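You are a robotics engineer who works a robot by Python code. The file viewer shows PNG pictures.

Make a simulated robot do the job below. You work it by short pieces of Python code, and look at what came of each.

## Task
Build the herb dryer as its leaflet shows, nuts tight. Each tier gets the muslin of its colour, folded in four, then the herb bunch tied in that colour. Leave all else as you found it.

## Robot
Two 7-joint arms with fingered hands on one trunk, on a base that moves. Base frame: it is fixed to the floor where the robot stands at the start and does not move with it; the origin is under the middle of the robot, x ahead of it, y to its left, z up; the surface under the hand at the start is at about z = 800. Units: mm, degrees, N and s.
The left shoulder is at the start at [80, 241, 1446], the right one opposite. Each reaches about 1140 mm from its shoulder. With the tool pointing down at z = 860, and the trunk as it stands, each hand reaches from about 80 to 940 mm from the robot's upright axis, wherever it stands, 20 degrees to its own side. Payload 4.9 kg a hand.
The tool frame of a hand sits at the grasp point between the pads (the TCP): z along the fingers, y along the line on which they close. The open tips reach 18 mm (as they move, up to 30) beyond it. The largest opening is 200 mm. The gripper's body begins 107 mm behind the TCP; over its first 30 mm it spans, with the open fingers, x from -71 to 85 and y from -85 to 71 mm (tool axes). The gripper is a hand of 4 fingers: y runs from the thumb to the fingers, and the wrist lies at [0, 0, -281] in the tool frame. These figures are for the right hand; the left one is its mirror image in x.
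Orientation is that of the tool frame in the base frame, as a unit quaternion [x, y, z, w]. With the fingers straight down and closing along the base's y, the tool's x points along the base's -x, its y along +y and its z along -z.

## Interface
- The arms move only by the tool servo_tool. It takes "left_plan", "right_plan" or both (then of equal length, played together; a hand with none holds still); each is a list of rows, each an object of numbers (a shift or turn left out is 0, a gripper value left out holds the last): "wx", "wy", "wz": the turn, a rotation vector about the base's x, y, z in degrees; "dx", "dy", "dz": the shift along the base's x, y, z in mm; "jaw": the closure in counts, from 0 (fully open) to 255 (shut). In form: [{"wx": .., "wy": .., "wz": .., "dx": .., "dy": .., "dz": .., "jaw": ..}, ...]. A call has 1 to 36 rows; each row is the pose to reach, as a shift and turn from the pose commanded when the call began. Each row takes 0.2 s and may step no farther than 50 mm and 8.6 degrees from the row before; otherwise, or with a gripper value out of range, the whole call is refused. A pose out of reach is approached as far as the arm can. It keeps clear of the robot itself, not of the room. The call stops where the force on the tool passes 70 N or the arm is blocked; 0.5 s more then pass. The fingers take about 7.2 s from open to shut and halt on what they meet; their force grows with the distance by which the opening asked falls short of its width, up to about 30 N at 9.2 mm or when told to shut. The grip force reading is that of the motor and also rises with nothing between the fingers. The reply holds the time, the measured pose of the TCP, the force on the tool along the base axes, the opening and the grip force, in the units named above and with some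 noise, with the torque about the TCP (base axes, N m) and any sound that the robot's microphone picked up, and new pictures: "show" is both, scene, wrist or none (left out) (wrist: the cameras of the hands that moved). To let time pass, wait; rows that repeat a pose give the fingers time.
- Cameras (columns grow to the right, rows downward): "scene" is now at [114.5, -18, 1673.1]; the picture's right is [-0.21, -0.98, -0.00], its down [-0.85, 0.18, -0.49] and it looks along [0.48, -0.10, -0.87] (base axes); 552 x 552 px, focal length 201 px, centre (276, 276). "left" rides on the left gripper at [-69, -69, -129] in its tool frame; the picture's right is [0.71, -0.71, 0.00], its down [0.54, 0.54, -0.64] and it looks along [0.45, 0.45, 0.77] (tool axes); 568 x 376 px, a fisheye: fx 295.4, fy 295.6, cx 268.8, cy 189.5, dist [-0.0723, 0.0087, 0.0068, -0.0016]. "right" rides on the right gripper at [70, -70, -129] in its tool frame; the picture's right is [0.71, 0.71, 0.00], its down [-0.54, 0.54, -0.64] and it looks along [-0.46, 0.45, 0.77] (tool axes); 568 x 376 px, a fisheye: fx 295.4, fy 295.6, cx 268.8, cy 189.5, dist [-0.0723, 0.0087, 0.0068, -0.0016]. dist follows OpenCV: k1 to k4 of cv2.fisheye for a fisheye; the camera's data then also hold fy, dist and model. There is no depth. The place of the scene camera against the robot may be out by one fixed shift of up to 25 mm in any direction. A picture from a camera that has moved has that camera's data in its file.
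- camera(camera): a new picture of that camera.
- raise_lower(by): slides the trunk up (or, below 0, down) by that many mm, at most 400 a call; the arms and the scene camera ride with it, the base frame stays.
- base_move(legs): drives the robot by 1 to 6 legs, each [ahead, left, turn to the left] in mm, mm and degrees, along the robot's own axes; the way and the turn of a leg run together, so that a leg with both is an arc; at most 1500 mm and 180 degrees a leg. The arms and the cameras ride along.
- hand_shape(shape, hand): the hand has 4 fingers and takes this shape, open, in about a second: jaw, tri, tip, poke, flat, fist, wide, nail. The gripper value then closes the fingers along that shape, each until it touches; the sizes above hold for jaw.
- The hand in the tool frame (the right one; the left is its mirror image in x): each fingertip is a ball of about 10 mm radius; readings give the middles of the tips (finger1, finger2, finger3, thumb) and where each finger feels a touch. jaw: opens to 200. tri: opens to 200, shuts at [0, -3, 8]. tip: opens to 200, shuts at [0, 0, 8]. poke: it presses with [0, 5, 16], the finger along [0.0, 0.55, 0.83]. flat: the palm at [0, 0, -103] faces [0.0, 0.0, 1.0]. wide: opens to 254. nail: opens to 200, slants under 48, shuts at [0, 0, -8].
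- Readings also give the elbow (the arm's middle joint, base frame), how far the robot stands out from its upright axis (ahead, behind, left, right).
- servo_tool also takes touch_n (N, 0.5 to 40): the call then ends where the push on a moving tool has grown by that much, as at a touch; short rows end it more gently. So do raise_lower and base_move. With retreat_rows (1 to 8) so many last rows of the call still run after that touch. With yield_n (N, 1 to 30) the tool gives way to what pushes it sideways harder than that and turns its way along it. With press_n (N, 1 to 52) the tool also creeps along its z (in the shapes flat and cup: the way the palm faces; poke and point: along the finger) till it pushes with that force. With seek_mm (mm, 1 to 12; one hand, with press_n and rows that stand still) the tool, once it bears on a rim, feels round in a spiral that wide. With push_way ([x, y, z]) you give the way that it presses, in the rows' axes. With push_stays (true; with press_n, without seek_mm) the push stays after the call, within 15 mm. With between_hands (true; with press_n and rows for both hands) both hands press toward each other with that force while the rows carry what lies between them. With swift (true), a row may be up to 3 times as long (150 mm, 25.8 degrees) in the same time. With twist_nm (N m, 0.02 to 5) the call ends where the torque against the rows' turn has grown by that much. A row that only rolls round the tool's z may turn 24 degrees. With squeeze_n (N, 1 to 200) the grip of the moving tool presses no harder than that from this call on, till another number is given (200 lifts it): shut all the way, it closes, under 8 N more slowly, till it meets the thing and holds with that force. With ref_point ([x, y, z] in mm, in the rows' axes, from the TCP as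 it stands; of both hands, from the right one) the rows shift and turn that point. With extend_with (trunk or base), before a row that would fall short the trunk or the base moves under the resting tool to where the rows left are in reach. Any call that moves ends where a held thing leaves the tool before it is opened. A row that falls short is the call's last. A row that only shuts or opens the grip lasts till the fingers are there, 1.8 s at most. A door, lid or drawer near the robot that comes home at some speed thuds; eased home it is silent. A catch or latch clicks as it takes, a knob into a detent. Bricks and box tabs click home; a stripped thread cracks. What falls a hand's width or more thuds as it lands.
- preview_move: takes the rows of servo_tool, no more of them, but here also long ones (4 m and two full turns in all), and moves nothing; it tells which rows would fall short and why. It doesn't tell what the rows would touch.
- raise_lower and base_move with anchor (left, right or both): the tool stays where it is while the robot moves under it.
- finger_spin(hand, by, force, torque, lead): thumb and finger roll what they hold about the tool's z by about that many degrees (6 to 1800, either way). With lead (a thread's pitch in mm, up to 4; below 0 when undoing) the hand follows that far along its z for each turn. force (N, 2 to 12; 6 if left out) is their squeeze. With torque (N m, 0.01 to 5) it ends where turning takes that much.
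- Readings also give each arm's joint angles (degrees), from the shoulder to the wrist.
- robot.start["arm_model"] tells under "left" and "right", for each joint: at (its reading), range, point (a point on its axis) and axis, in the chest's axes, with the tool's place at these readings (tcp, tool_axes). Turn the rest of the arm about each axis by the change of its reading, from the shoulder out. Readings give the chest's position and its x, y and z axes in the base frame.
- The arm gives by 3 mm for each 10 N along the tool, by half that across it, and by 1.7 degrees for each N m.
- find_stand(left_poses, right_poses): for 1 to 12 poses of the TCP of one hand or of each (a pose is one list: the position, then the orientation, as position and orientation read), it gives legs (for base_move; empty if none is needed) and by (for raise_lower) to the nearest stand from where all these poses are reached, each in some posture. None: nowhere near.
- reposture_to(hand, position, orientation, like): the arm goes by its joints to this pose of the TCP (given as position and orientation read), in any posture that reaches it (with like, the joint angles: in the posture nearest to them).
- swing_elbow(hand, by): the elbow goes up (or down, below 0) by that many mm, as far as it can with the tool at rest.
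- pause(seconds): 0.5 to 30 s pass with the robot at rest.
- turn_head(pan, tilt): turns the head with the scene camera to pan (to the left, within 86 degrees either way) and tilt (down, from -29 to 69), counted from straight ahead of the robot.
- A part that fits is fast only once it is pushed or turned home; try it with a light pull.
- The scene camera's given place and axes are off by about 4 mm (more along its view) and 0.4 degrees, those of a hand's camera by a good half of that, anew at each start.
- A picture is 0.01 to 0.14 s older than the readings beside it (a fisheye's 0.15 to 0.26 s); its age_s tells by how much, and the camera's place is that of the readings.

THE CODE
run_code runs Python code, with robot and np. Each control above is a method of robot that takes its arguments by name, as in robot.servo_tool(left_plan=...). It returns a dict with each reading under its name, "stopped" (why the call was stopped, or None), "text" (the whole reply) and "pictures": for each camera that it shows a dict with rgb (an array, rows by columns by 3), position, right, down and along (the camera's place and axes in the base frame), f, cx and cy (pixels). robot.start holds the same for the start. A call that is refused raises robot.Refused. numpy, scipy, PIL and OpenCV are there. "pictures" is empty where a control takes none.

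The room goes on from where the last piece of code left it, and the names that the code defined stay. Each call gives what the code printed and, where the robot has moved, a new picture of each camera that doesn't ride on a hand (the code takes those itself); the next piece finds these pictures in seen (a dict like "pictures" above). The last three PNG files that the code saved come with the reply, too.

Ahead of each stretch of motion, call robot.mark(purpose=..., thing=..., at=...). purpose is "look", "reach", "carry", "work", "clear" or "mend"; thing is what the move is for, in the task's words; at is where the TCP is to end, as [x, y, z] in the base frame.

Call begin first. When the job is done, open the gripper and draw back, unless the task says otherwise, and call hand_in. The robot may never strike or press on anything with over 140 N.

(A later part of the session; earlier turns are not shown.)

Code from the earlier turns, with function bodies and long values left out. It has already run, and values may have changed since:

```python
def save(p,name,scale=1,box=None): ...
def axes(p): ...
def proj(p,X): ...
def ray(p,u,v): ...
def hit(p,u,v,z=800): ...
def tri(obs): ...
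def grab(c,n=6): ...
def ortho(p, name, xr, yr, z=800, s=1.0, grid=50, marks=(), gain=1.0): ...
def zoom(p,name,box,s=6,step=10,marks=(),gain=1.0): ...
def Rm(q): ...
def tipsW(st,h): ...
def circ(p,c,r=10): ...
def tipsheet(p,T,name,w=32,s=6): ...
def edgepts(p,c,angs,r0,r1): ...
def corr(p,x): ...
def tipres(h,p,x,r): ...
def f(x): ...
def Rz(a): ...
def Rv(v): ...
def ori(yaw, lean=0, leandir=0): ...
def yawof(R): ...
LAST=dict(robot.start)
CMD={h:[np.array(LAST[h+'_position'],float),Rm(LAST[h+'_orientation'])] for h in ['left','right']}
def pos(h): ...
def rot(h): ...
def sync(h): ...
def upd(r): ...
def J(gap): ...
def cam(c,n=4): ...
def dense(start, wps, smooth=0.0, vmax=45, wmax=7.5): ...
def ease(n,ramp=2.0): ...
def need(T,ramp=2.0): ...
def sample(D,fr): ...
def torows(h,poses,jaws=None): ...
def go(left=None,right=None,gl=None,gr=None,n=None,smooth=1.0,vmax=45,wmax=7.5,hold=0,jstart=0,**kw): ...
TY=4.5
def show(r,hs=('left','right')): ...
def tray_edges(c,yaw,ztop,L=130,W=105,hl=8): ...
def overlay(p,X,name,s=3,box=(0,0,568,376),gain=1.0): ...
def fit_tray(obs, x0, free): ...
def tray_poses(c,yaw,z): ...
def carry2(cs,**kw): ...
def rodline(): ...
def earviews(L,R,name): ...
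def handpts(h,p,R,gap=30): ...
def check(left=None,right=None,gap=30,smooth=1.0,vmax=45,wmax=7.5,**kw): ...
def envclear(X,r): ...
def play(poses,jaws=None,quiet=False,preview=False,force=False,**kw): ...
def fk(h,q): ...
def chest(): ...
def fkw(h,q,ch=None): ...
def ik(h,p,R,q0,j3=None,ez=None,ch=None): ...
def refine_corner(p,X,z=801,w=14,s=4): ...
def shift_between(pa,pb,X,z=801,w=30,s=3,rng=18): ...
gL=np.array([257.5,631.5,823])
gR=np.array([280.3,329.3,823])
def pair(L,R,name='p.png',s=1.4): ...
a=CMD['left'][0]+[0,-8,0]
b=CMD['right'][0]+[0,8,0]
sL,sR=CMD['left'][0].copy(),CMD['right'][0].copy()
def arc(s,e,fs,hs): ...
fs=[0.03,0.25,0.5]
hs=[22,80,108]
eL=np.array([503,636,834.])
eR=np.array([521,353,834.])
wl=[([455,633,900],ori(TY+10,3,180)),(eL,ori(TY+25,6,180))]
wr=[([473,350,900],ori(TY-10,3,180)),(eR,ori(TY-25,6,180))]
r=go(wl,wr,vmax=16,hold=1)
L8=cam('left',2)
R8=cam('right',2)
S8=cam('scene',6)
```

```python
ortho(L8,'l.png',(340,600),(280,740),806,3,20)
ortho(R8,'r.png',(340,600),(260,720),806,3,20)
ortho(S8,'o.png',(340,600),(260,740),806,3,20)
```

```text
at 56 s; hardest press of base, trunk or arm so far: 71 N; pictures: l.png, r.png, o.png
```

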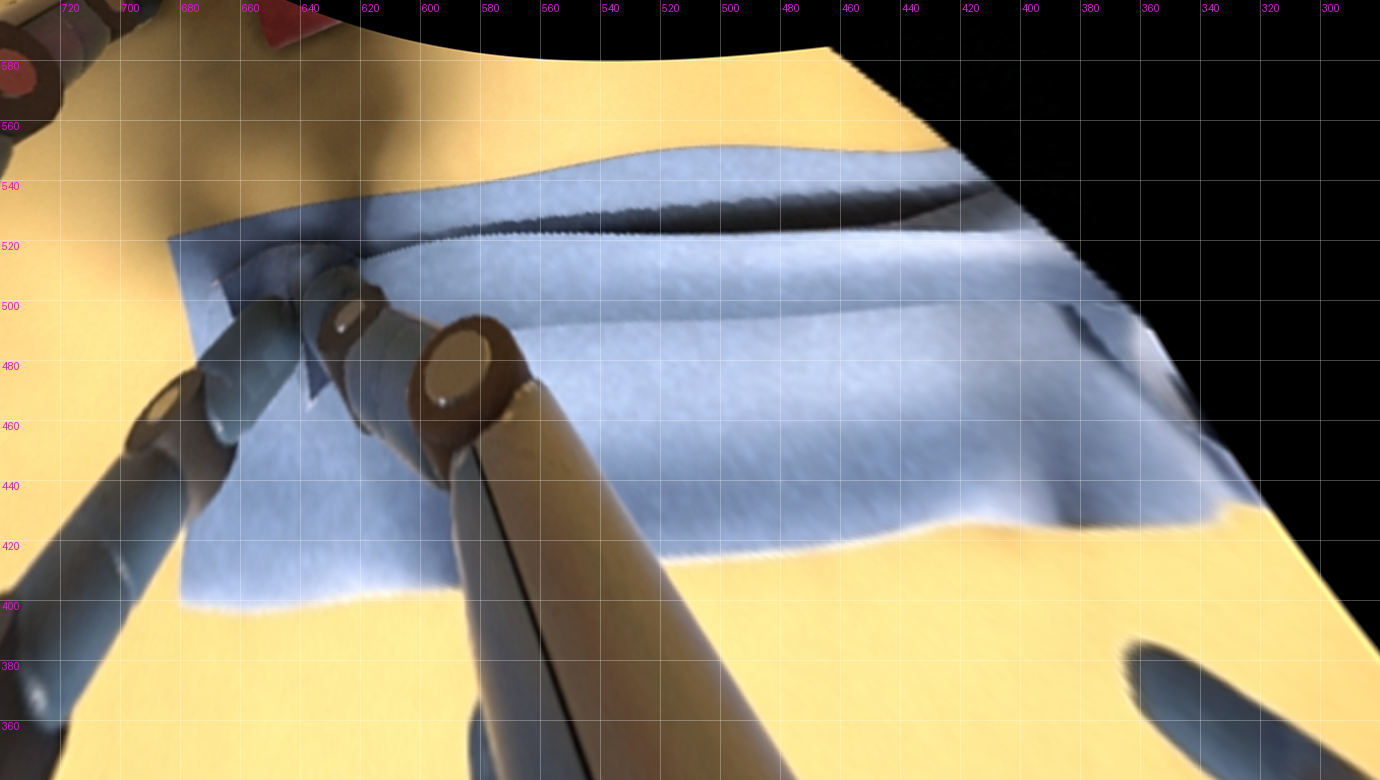

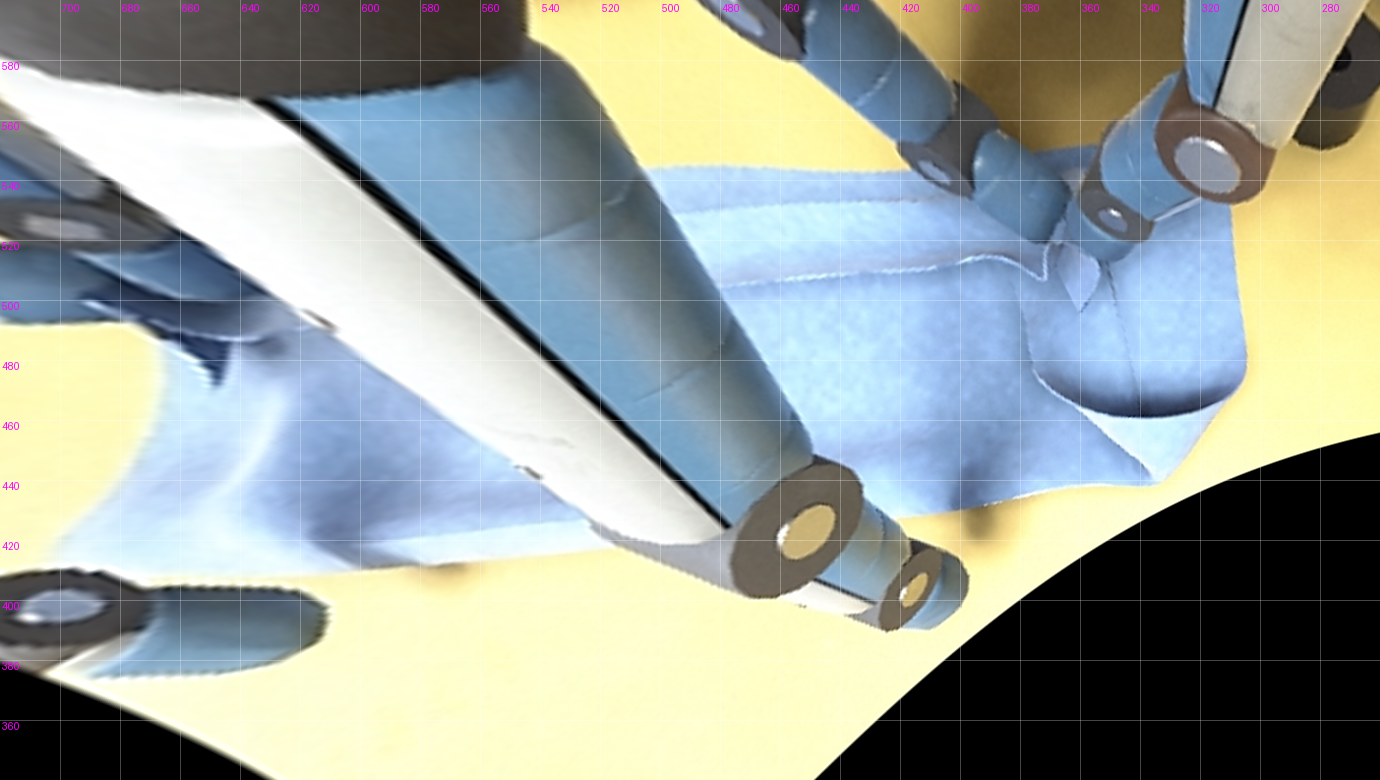

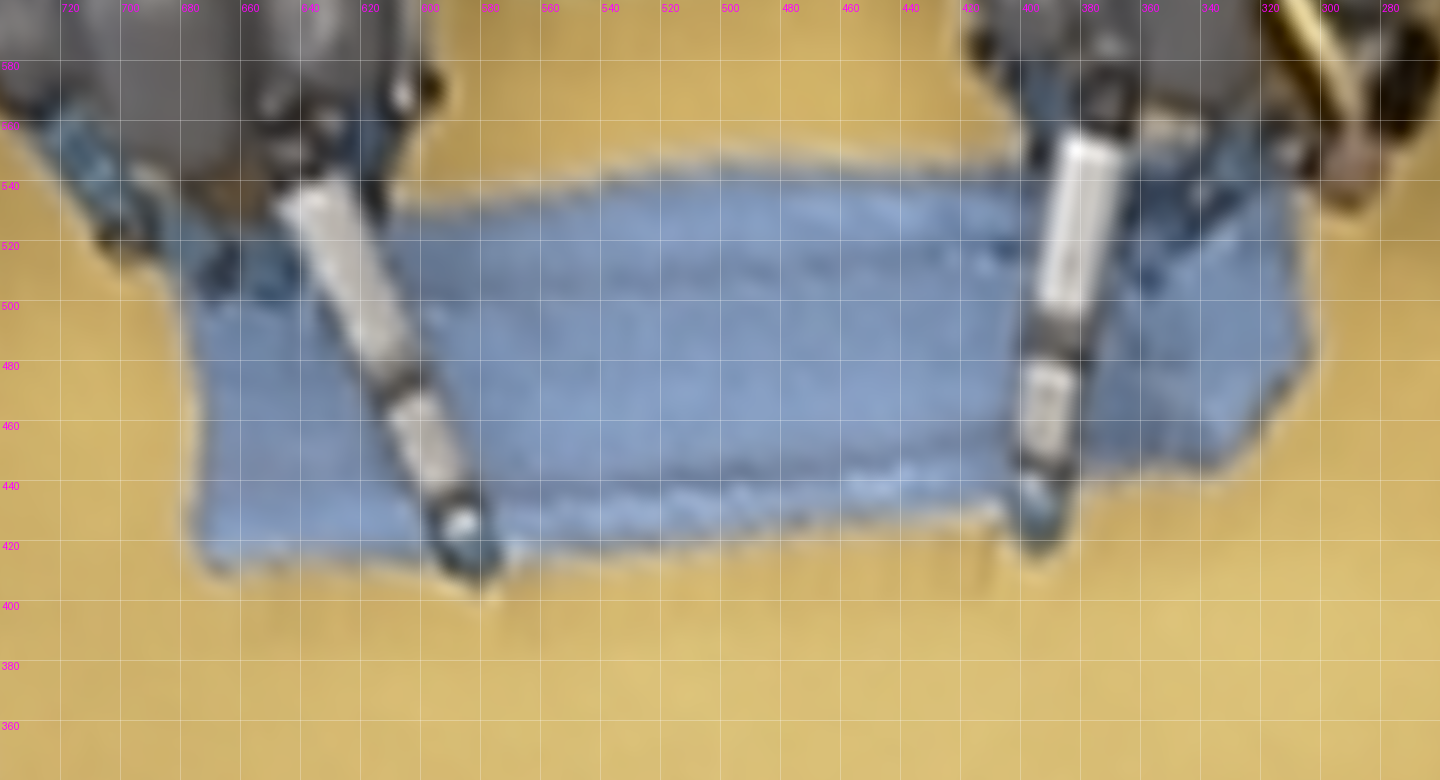

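```python
robot.mark(purpose='mend',thing='blue muslin',at=[252,621,822])
fL=np.array([252,620.5,824.]); fR=np.array([275,336.5,824.])
wl=[([465,633,890],ori(TY+10,3,180)),([389,629,935],ori(TY)),([310,624,890],None),(fL,None)]
wr=[([483,349,890],ori(TY-10,3,180)),([409,345,935],ori(TY)),([332,340,890],None),(fR,None)]
r=go(wl,wr,vmax=24,hold=1)
L8=cam('left',2); R8=cam('right',2); pair(L8,R8)
S8=cam('scene',6); ortho(S8,'o.png',(180,620),(240,760),801,2.5,50)
```

```text
t 59.7 stopped: None base [-153.2, 399.0, -0.6] chest z 1565.4
  left [252.8, 620.5, 822.8] yaw 4.9 z [ 0.004  0.002 -1.   ] F [-0.1, -3.8, 3.5] gap 0.0 gf 13.7 elb [108.0, 957.0, 1301.0] J [66, 58, -138, 110, -142, 66, -14]
  right [274.8, 337.6, 821.3] yaw 4.2 z [ 0.002 -0.004 -1.   ] F [1.1, 5.9, 1.1] gap 0.0 gf 14.4 elb [155.0, -38.0, 1235.0] J [46, 45, -124, 102, 37, -76, -18]
at 60 s; hardest press of base, trunk or arm so far: 71 N; pictures: scene, p.png, o.png
```

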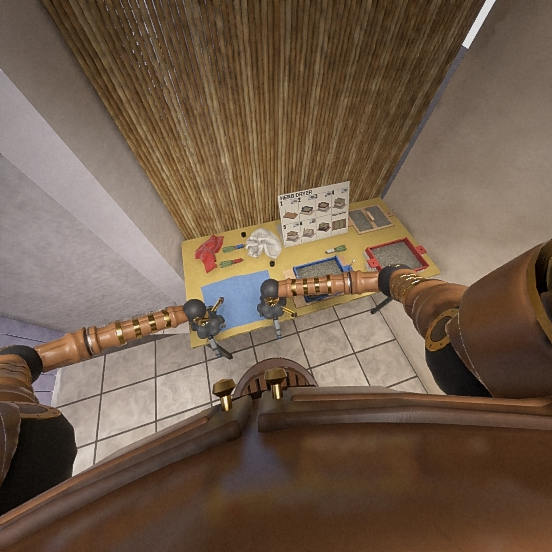

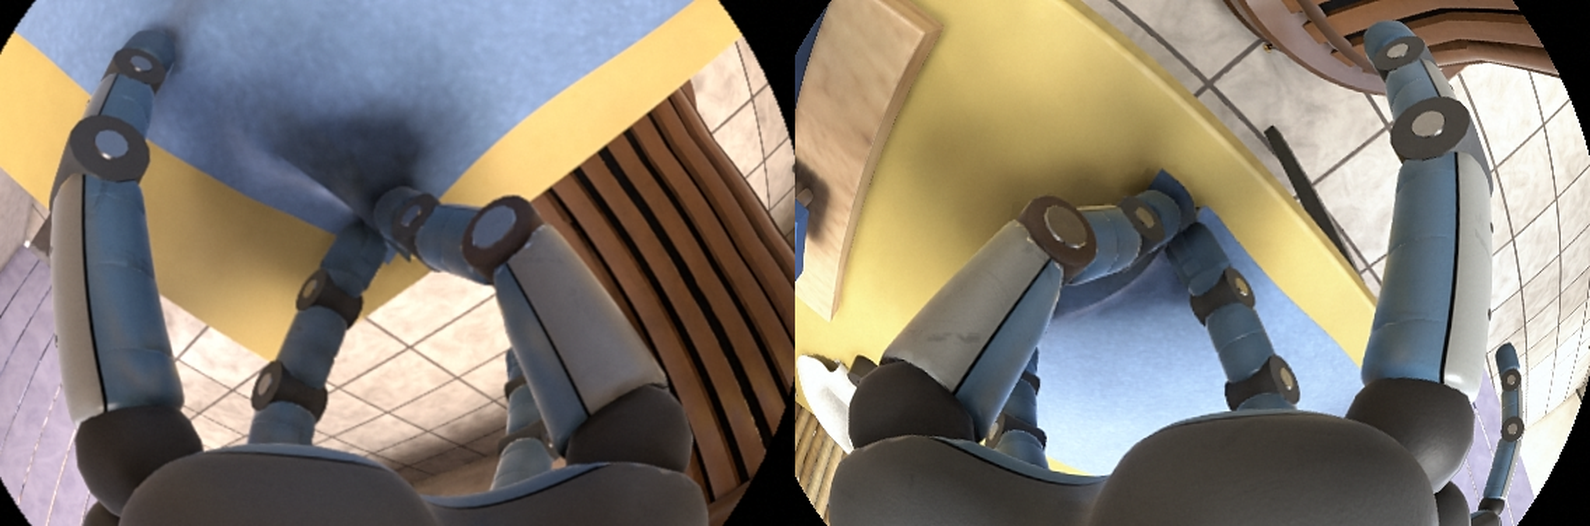

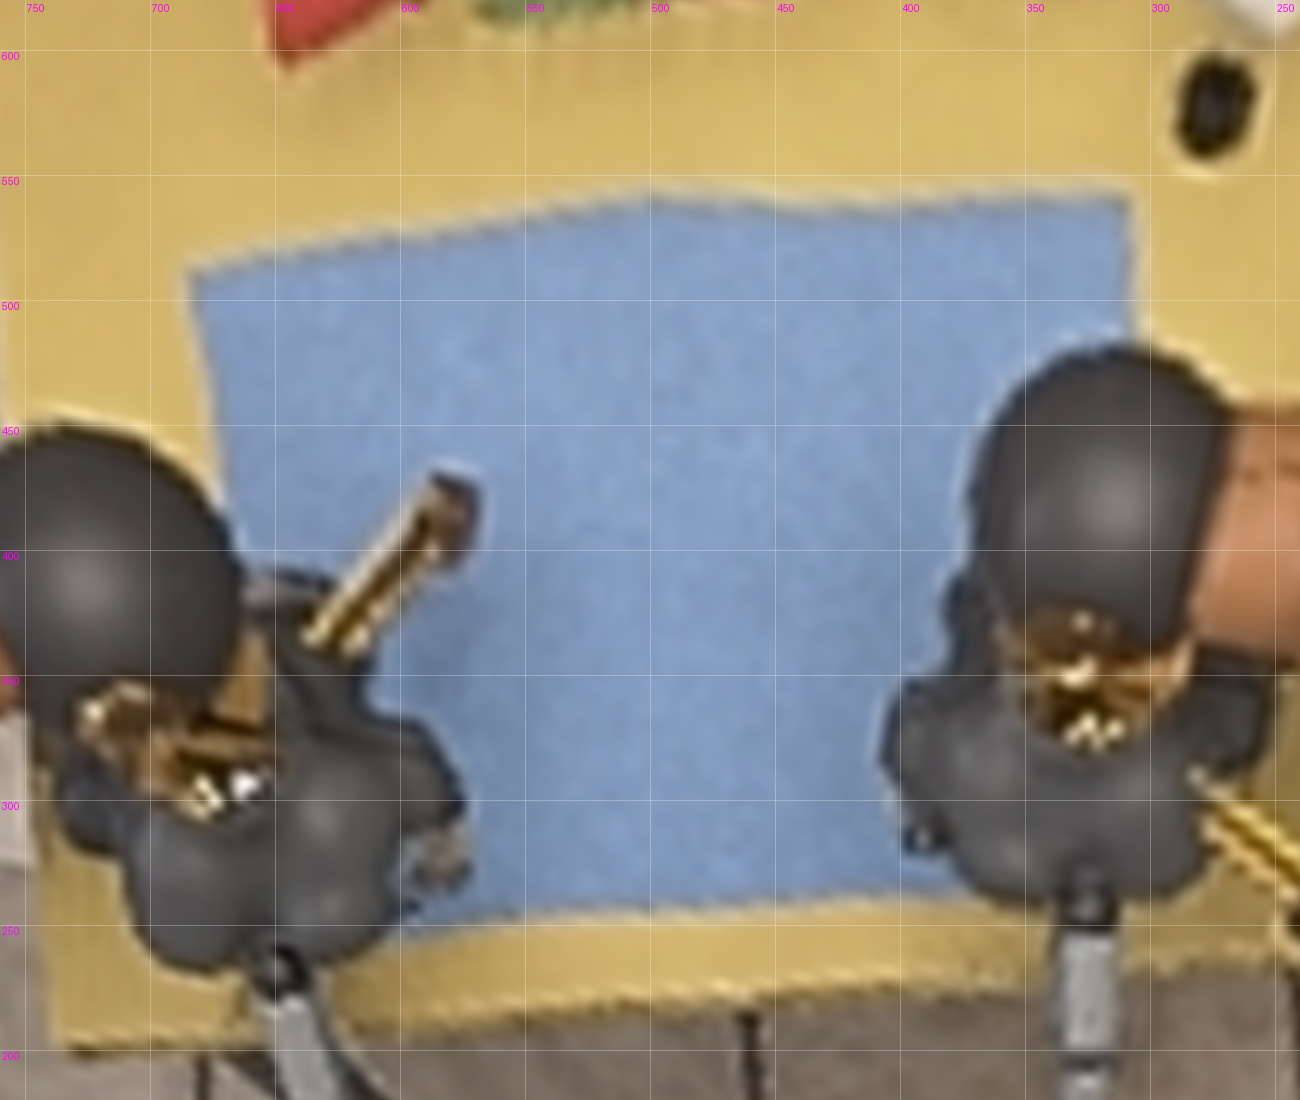

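```python
a=CMD['left'][0]+[0,10,-2]; b=CMD['right'][0]+[0,-10,-1]
r=go([(a,None)],[(b,None)],gl=36,gr=36,n=4,hold=2,press_n=3)
pl,pr=CMD['left'][0].copy(),CMD['right'][0].copy()
robot.mark(purpose='reach',thing='blue muslin',at=[262,480,823])
wl=[(pl+[0,0,50],None),([262,590,930],ori(-20))]
wr=[(pr+[0,0,50],None),([440,400,950],ori(20))]
check(wl,wr); go(wl,wr,hold=1)
L8=cam('left',2); R8=cam('right',2); pair(L8,R8)
S8=cam('scene',6); ortho(S8,'o.png',(180,620),(240,760),801,2.5,50)
```

```text
t 61.4 stopped: None base [-153.2, 399.0, -0.6] chest z 1565.4
  left [252.3, 632.1, 820.2] yaw 4.9 z [ 0.002  0.006 -1.   ] F [-1.4, -1.0, 2.0] gap 36.1 gf 0.1 elb [106.0, 962.0, 1306.0] J [66, 58, -138, 110, -142, 65, -14]
  right [275.2, 326.1, 819.5] yaw 4.2 z [ 0.    -0.006 -1.   ] F [0.5, 1.4, 2.4] gap 35.8 gf 0.1 elb [152.0, -46.0, 1238.0] J [48, 46, -125, 102, 37, -76, -18]
   > right_touch: [-, -, -, [0.7, -29.2, 19.4]]
clearance {'hands': (63, 40)}
t 63.4 stopped: None base [-153.2, 399.0, -0.6] chest z 1564.9
  left [261.9, 590.7, 929.0] yaw -20.1 z [ 0.001  0.004 -1.   ] F [0.7, 0.0, -0.2] gap 35.9 gf 0.0 elb [182.0, 961.0, 1378.0] J [57, 69, -133, 123, -134, 70, -27]
  right [441.0, 400.4, 949.0] yaw 20.3 z [-0.001 -0.004 -1.   ] F [0.2, -0.8, -1.6] gap 34.6 gf 0.2 elb [273.0, 28.0, 1315.0] J [26, 57, -101, 92, 56, -82, -39]
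at 63 s; hardest press of base, trunk or arm so far: 71 N; pictures: scene, p.png, o.png
```

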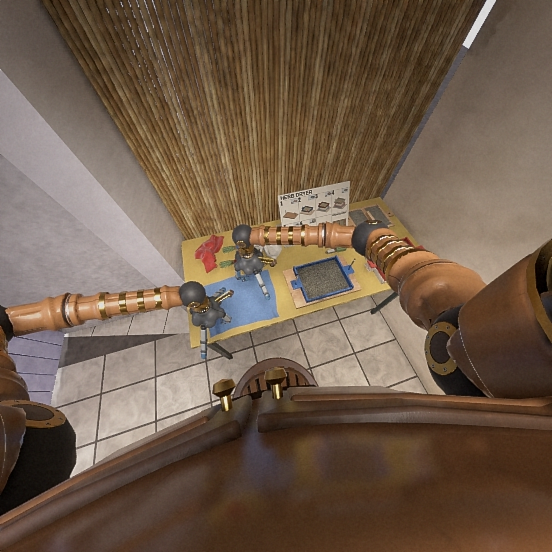

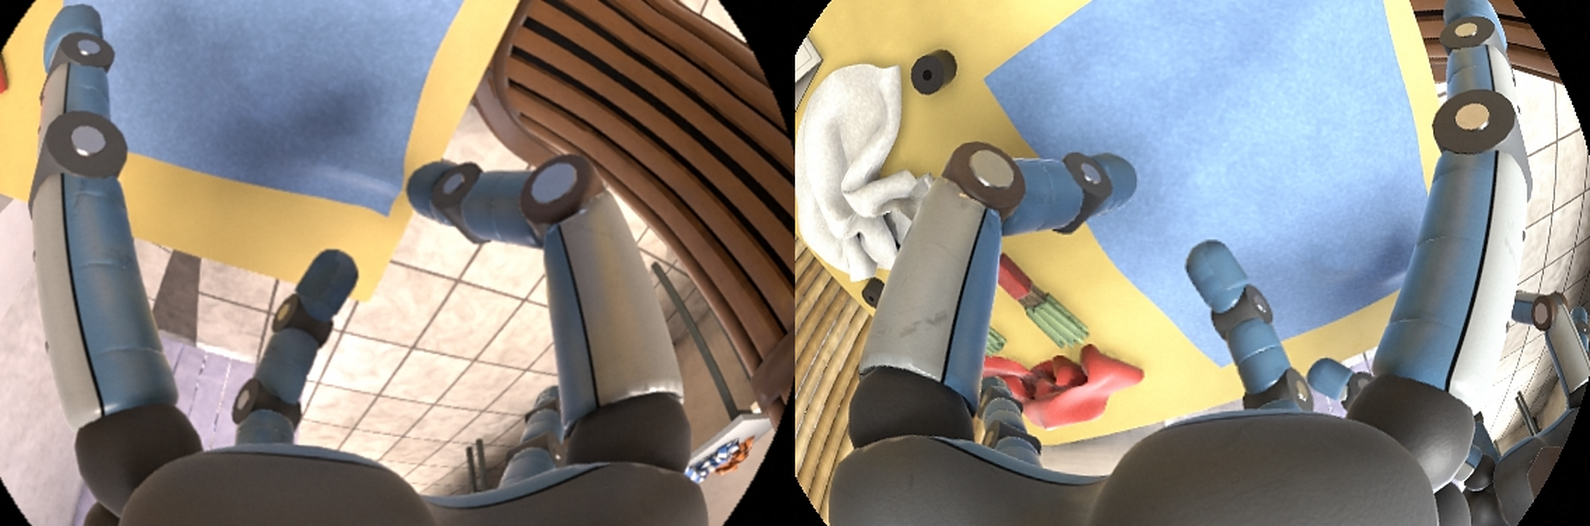

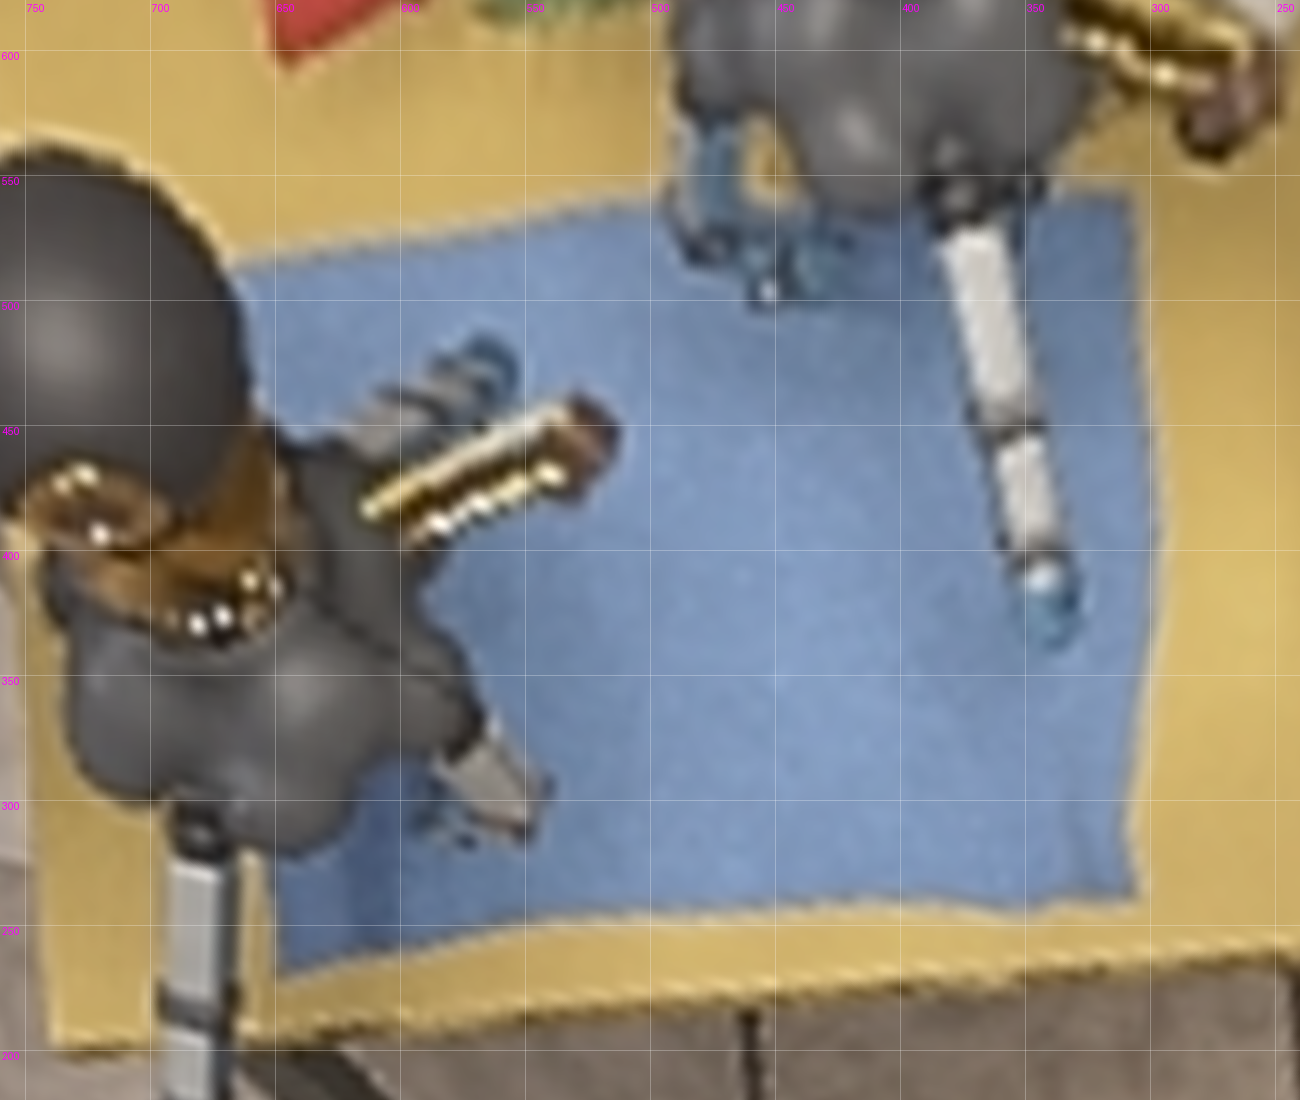

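```python
SHAPE={'left':'tip','right':'tip'}
def handpts(h,p,R,gap=30):
    m=1 if h=='right' else -1; g=gap/2+10
    ch=lambda a,b,ra,rb,n=4:[(*(np.array(a)+(np.array(b)-np.array(a))*t),ra+(rb-ra)*t) for t in np.linspace(0,1,n)]
    A=[]; k=68+0.2*gap
    for s in (1,-1):
        A+=ch((0,s*45,-112),(0,s*k,-48),20,14)+ch((0,s*k,-48),(0,s*g,8),14,10.5,5)
        if SHAPE[h]=='jaw': A+=ch((s*45,0,-112),(s*k,0,-48),20,14)+ch((s*k,0,-48),(s*g,0,8),14,10.5,5)
        else: A+=ch((s*45,0,-112),(s*103,0,-60),20,14)+ch((s*103,0,-60),(s*145,0,-12),14,10.5,5)
    A+=[(0,0,-150,62),(0,0,-205,45),(0,0,-281,52)]+ch((m*72,-72,-135),(m*30,-30,-215),26,15)
    A=np.array(A,float); return A[:,:3]@R.T+p,A[:,3]
def shape(h,s):
    r=upd(robot.hand_shape(shape=s,hand=h)); SHAPE[h]=s
    if r['stopped']: show(r)
    return r
# knuckle position check
print('knuckle',(tri([(R8,(987-795)/1.4,168/1.4),(S8,*proj(S8,pos('right')))])[0]*0))
shape('left','jaw'); shape('right','jaw')
gL=np.array([259,480.5,826]); gR=np.array([536,497,826])
wl=[(gL+[0,15,70],ori(-38)),(gL,ori(-45+3.5))]
wr=[(gR+[-10,-15,80],ori(42)),(gR,ori(45+3.5))]
check(wl,wr,gap=120)
robot.mark(purpose='reach',thing='blue muslin',at=list(gL))
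r=go(wl[:1],wr[:1],gl=44,gr=44,n=14)
r=go(wl[1:],wr[1:],vmax=18,hold=1)
print(r['left_fingertips'],r['right_fingertips'])
L9=cam('left',2); R9=cam('right',2); pair(L9,R9)
```

```text
knuckle [0. 0. 0.]
clearance {'hands': (55, 7)}
t 68.5 stopped: None base [-153.2, 399.0, -0.6] chest z 1564.5
  left [258.8, 495.9, 895.4] yaw -37.9 z [-0.003 -0.001 -1.   ] F [-1.6, 0.9, -0.2] gap 43.1 gf 0.1 elb [242.0, 875.0, 1343.0] J [42, 64, -131, 116, -134, 70, -35]
  right [526.8, 482.3, 904.8] yaw 41.9 z [-0.003 -0.003 -1.   ] F [0.9, 0.2, -0.2] gap 46.0 gf 0.1 elb [307.0, 156.0, 1331.0] J [6, 59, -95, 63, 63, -72, -70]
t 70.7 stopped: None base [-153.2, 399.0, -0.6] chest z 1565.3
  left [259.3, 481.1, 825.5] yaw -41.4 z [-0.006  0.002 -1.   ] F [-1.0, 1.4, 0.1] gap 44.1 gf 0.2 elb [240.0, 841.0, 1310.0] J [38, 59, -133, 106, -136, 65, -40]
  right [537.0, 497.1, 824.8] yaw 48.5 z [ 0.  0. -1.] F [0.5, -1.1, 0.0] gap 45.2 gf 0.1 elb [286.0, 228.0, 1309.0] J [-5, 55, -93, 42, 66, -63, -85]
[[-31.1, -0.1, 7.8], [0.7, 33.0, 8.0], [29.9, -0.2, 8.1], [-0.1, -32.1, 7.3]] [[32.1, 0.0, 8.1], [0.0, 31.7, 7.5], [-32.5, 0.4, 7.9], [0.1, -31.8, 7.8]]
at 71 s; hardest press of base, trunk or arm so far: 71 N; pictures: scene, p.png
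```

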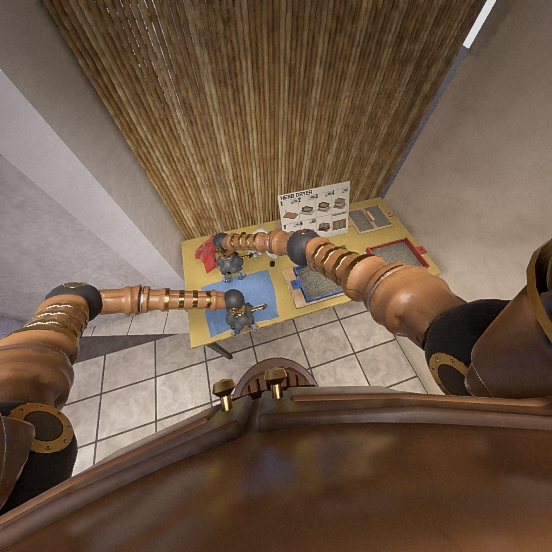

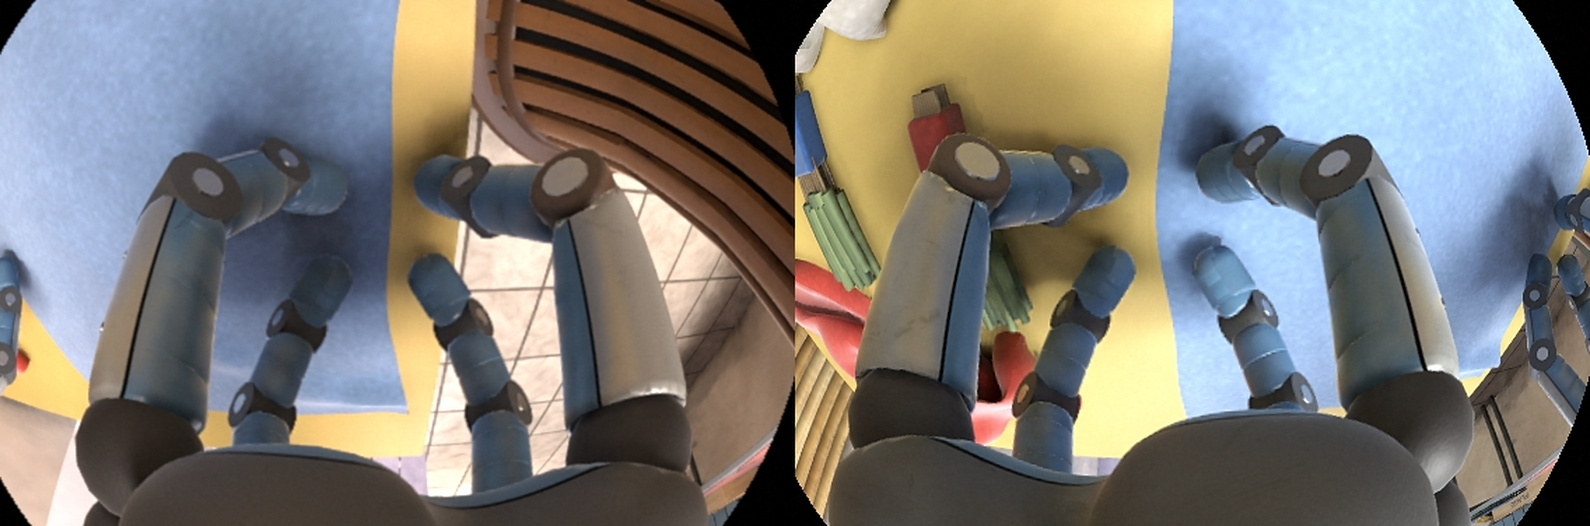

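```python
robot.mark(purpose='work',thing='blue muslin',at=[267,481,819])
r=go([(gL-[0,0,4],None)],[(gR-[0,0,4],None)],n=3,press_n=6,quiet=True)
a=CMD['left'][0]+[8,0.5,0]; b=CMD['right'][0]+[-8,-0.5,0]
r=go([(a,None)],[(b,None)],gl=0,gr=0,n=5,hold=3,press_n=6,squeeze_n=16)
print(r['left_fingertips'],r['right_fingertips'])
L9=cam('left',2); R9=cam('right',2); pair(L9,R9)
```

```text
t 76.0 stopped: None base [-153.2, 399.0, -0.6] chest z 1565.2
  left [266.4, 481.3, 823.3] yaw -41.4 z [-0.009  0.004 -1.   ] F [-3.4, 1.4, 4.9] gap 0.0 gf 16.0 elb [243.0, 839.0, 1312.0] J [38, 59, -133, 105, -135, 64, -40]
  right [529.2, 497.4, 822.1] yaw 48.5 z [ 0.002  0.001 -1.   ] F [1.3, 0.5, 5.7] gap 0.0 gf 16.2 elb [284.0, 223.0, 1305.0] J [-4, 55, -93, 44, 65, -63, -84]
[[-14.6, -3.3, 5.0], [-4.9, 6.7, 8.5], [8.6, 5.3, 12.5], [0.1, -6.8, 10.9]] [[10.0, -0.1, 6.7], [1.0, 15.9, 7.4], [-5.0, 4.1, 10.6], [0.1, -9.2, 10.3]]
at 76 s; hardest press of base, trunk or arm so far: 71 N; pictures: scene, p.png
```

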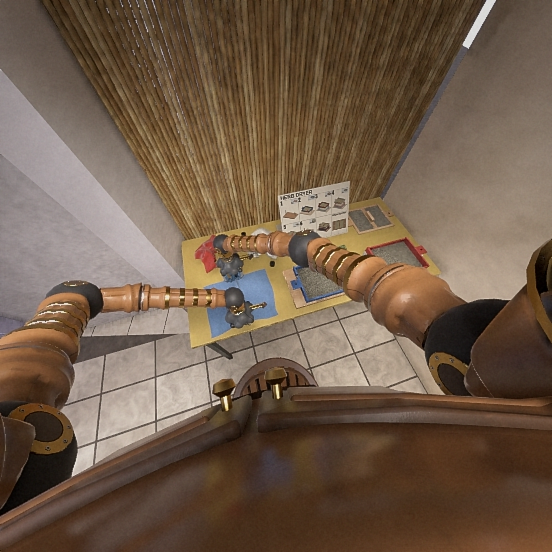

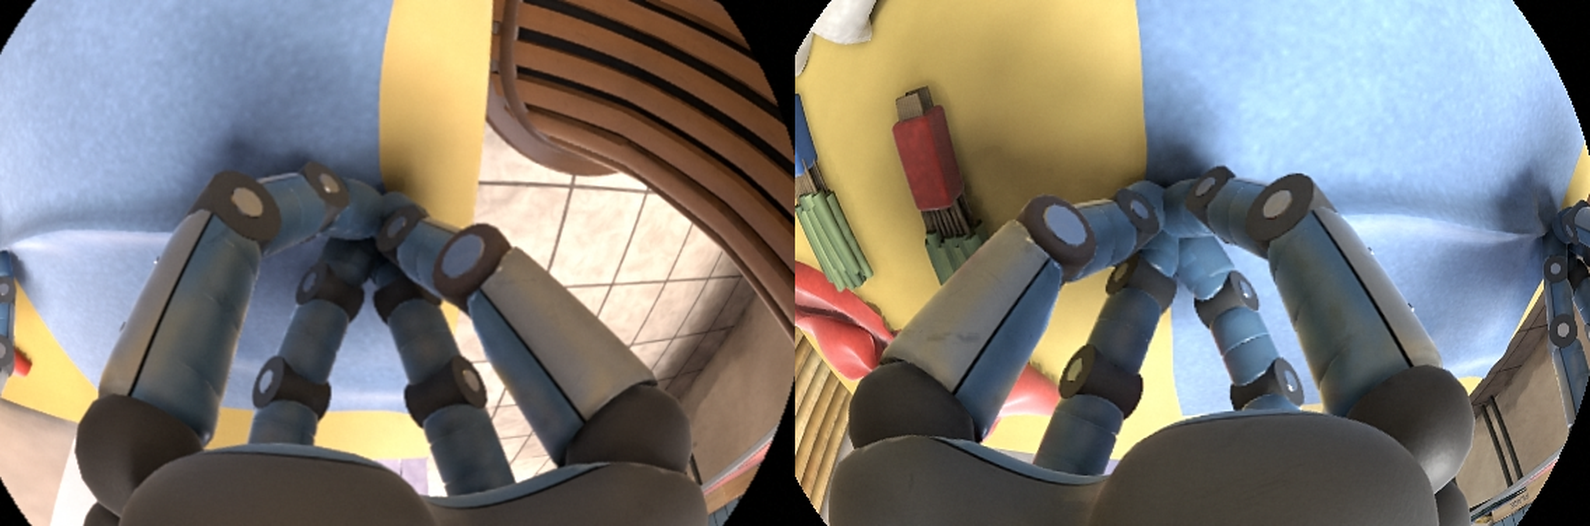

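```python
sL,sR=CMD['left'][0].copy(),CMD['right'][0].copy(); sL[2]=sR[2]=822
eyc=Rz(3.5)[:,1]
path=[[0,50],[25,130],[70,188]]
r=go([(sL+eyc*a+[0,0,b],None) for a,b in path],[(sR+eyc*a+[0,0,b],None) for a,b in path],vmax=18,hold=2)
L9=cam('left',2); R9=cam('right',2); pair(L9,R9)
S8=cam('scene',6); zoom(S8,'s.png',(170,220,330,350),8,0)
```

```text
t 80.1 stopped: None base [-153.2, 399.0, -0.6] chest z 1565.0
  left [262.4, 550.8, 1007.8] yaw -41.4 z [-0.006  0.002 -1.   ] F [0.5, 1.0, -0.6] gap 0.0 gf 16.4 elb [241.0, 937.0, 1436.0] J [48, 76, -127, 130, -126, 73, -39]
  right [524.2, 566.6, 1007.3] yaw 48.5 z [ 0.  0. -1.] F [1.9, -1.1, -1.4] gap 5.3 gf 3.3 elb [330.0, 205.0, 1380.0] J [-1, 66, -90, 65, 67, -80, -71]
at 80 s; hardest press of base, trunk or arm so far: 71 N; pictures: scene, p.png, s.png
```

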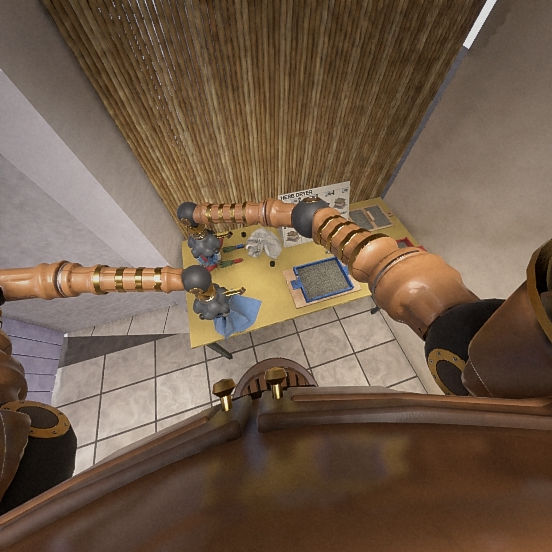

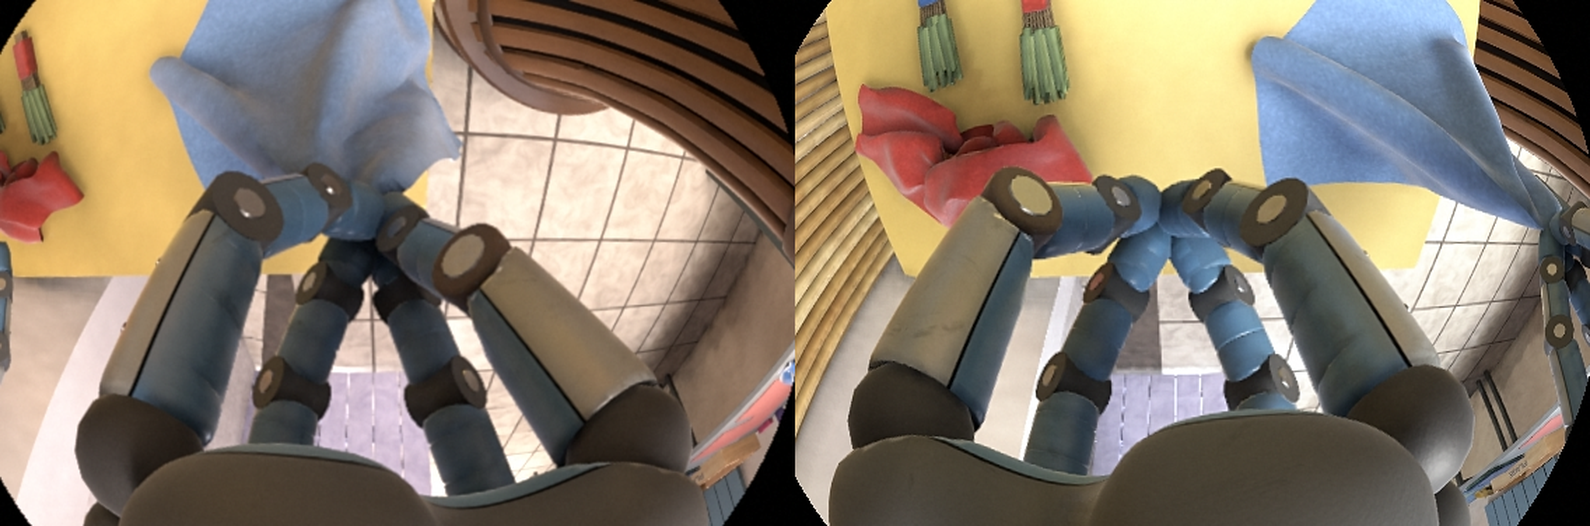

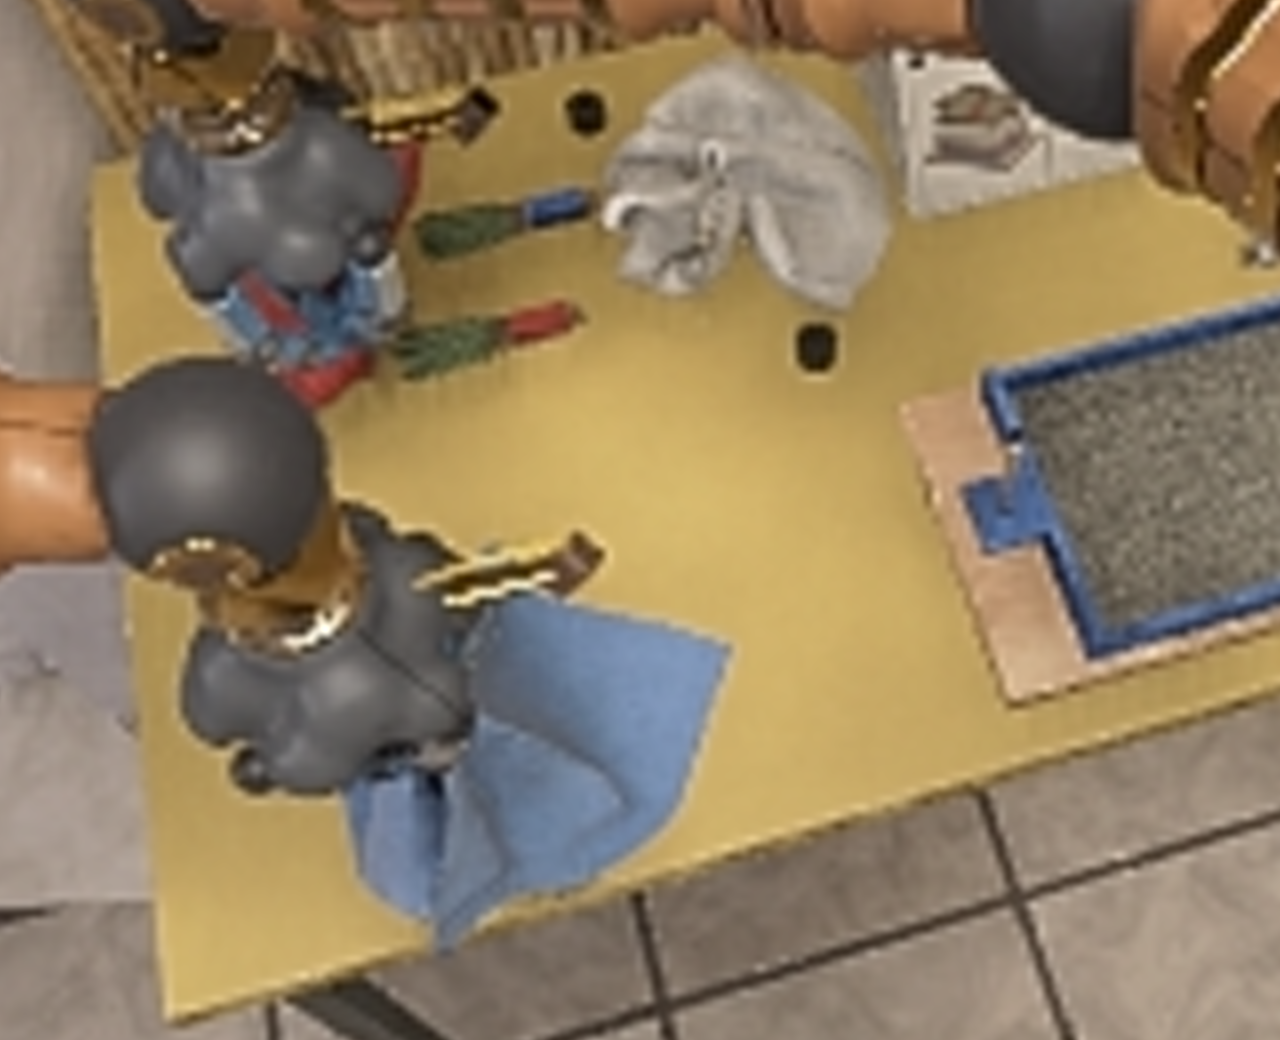

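```python
L9=cam('left',4); R9=cam('right',4)
print(LAST['right_fingertips'],LAST['left_fingertips'])
zoom(L9,'l.png',(80,0,350,170),5,20); zoom(R9,'r.png',(310,0,568,190),5,20)
print(tri([(L9,110,47),(R9,330,31)]))
ortho(R9,'o.png',(200,480),(380,700),803,3.5,20)
```

```text
[[9.8, -0.2, 8.1], [0.6, 13.4, 9.6], [-7.9, 0.6, 8.7], [0.5, -14.0, 8.1]] [[-14.2, -3.5, 4.7], [-4.9, 6.7, 8.5], [8.4, 3.9, 11.5], [0.1, -6.8, 10.9]]
(array([455.14641788, 512.24105442, 812.22121559]), array([0.5, 0.5]))
at 80 s; hardest press of base, trunk or arm so far: 71 N; pictures: l.png, r.png, o.png
```

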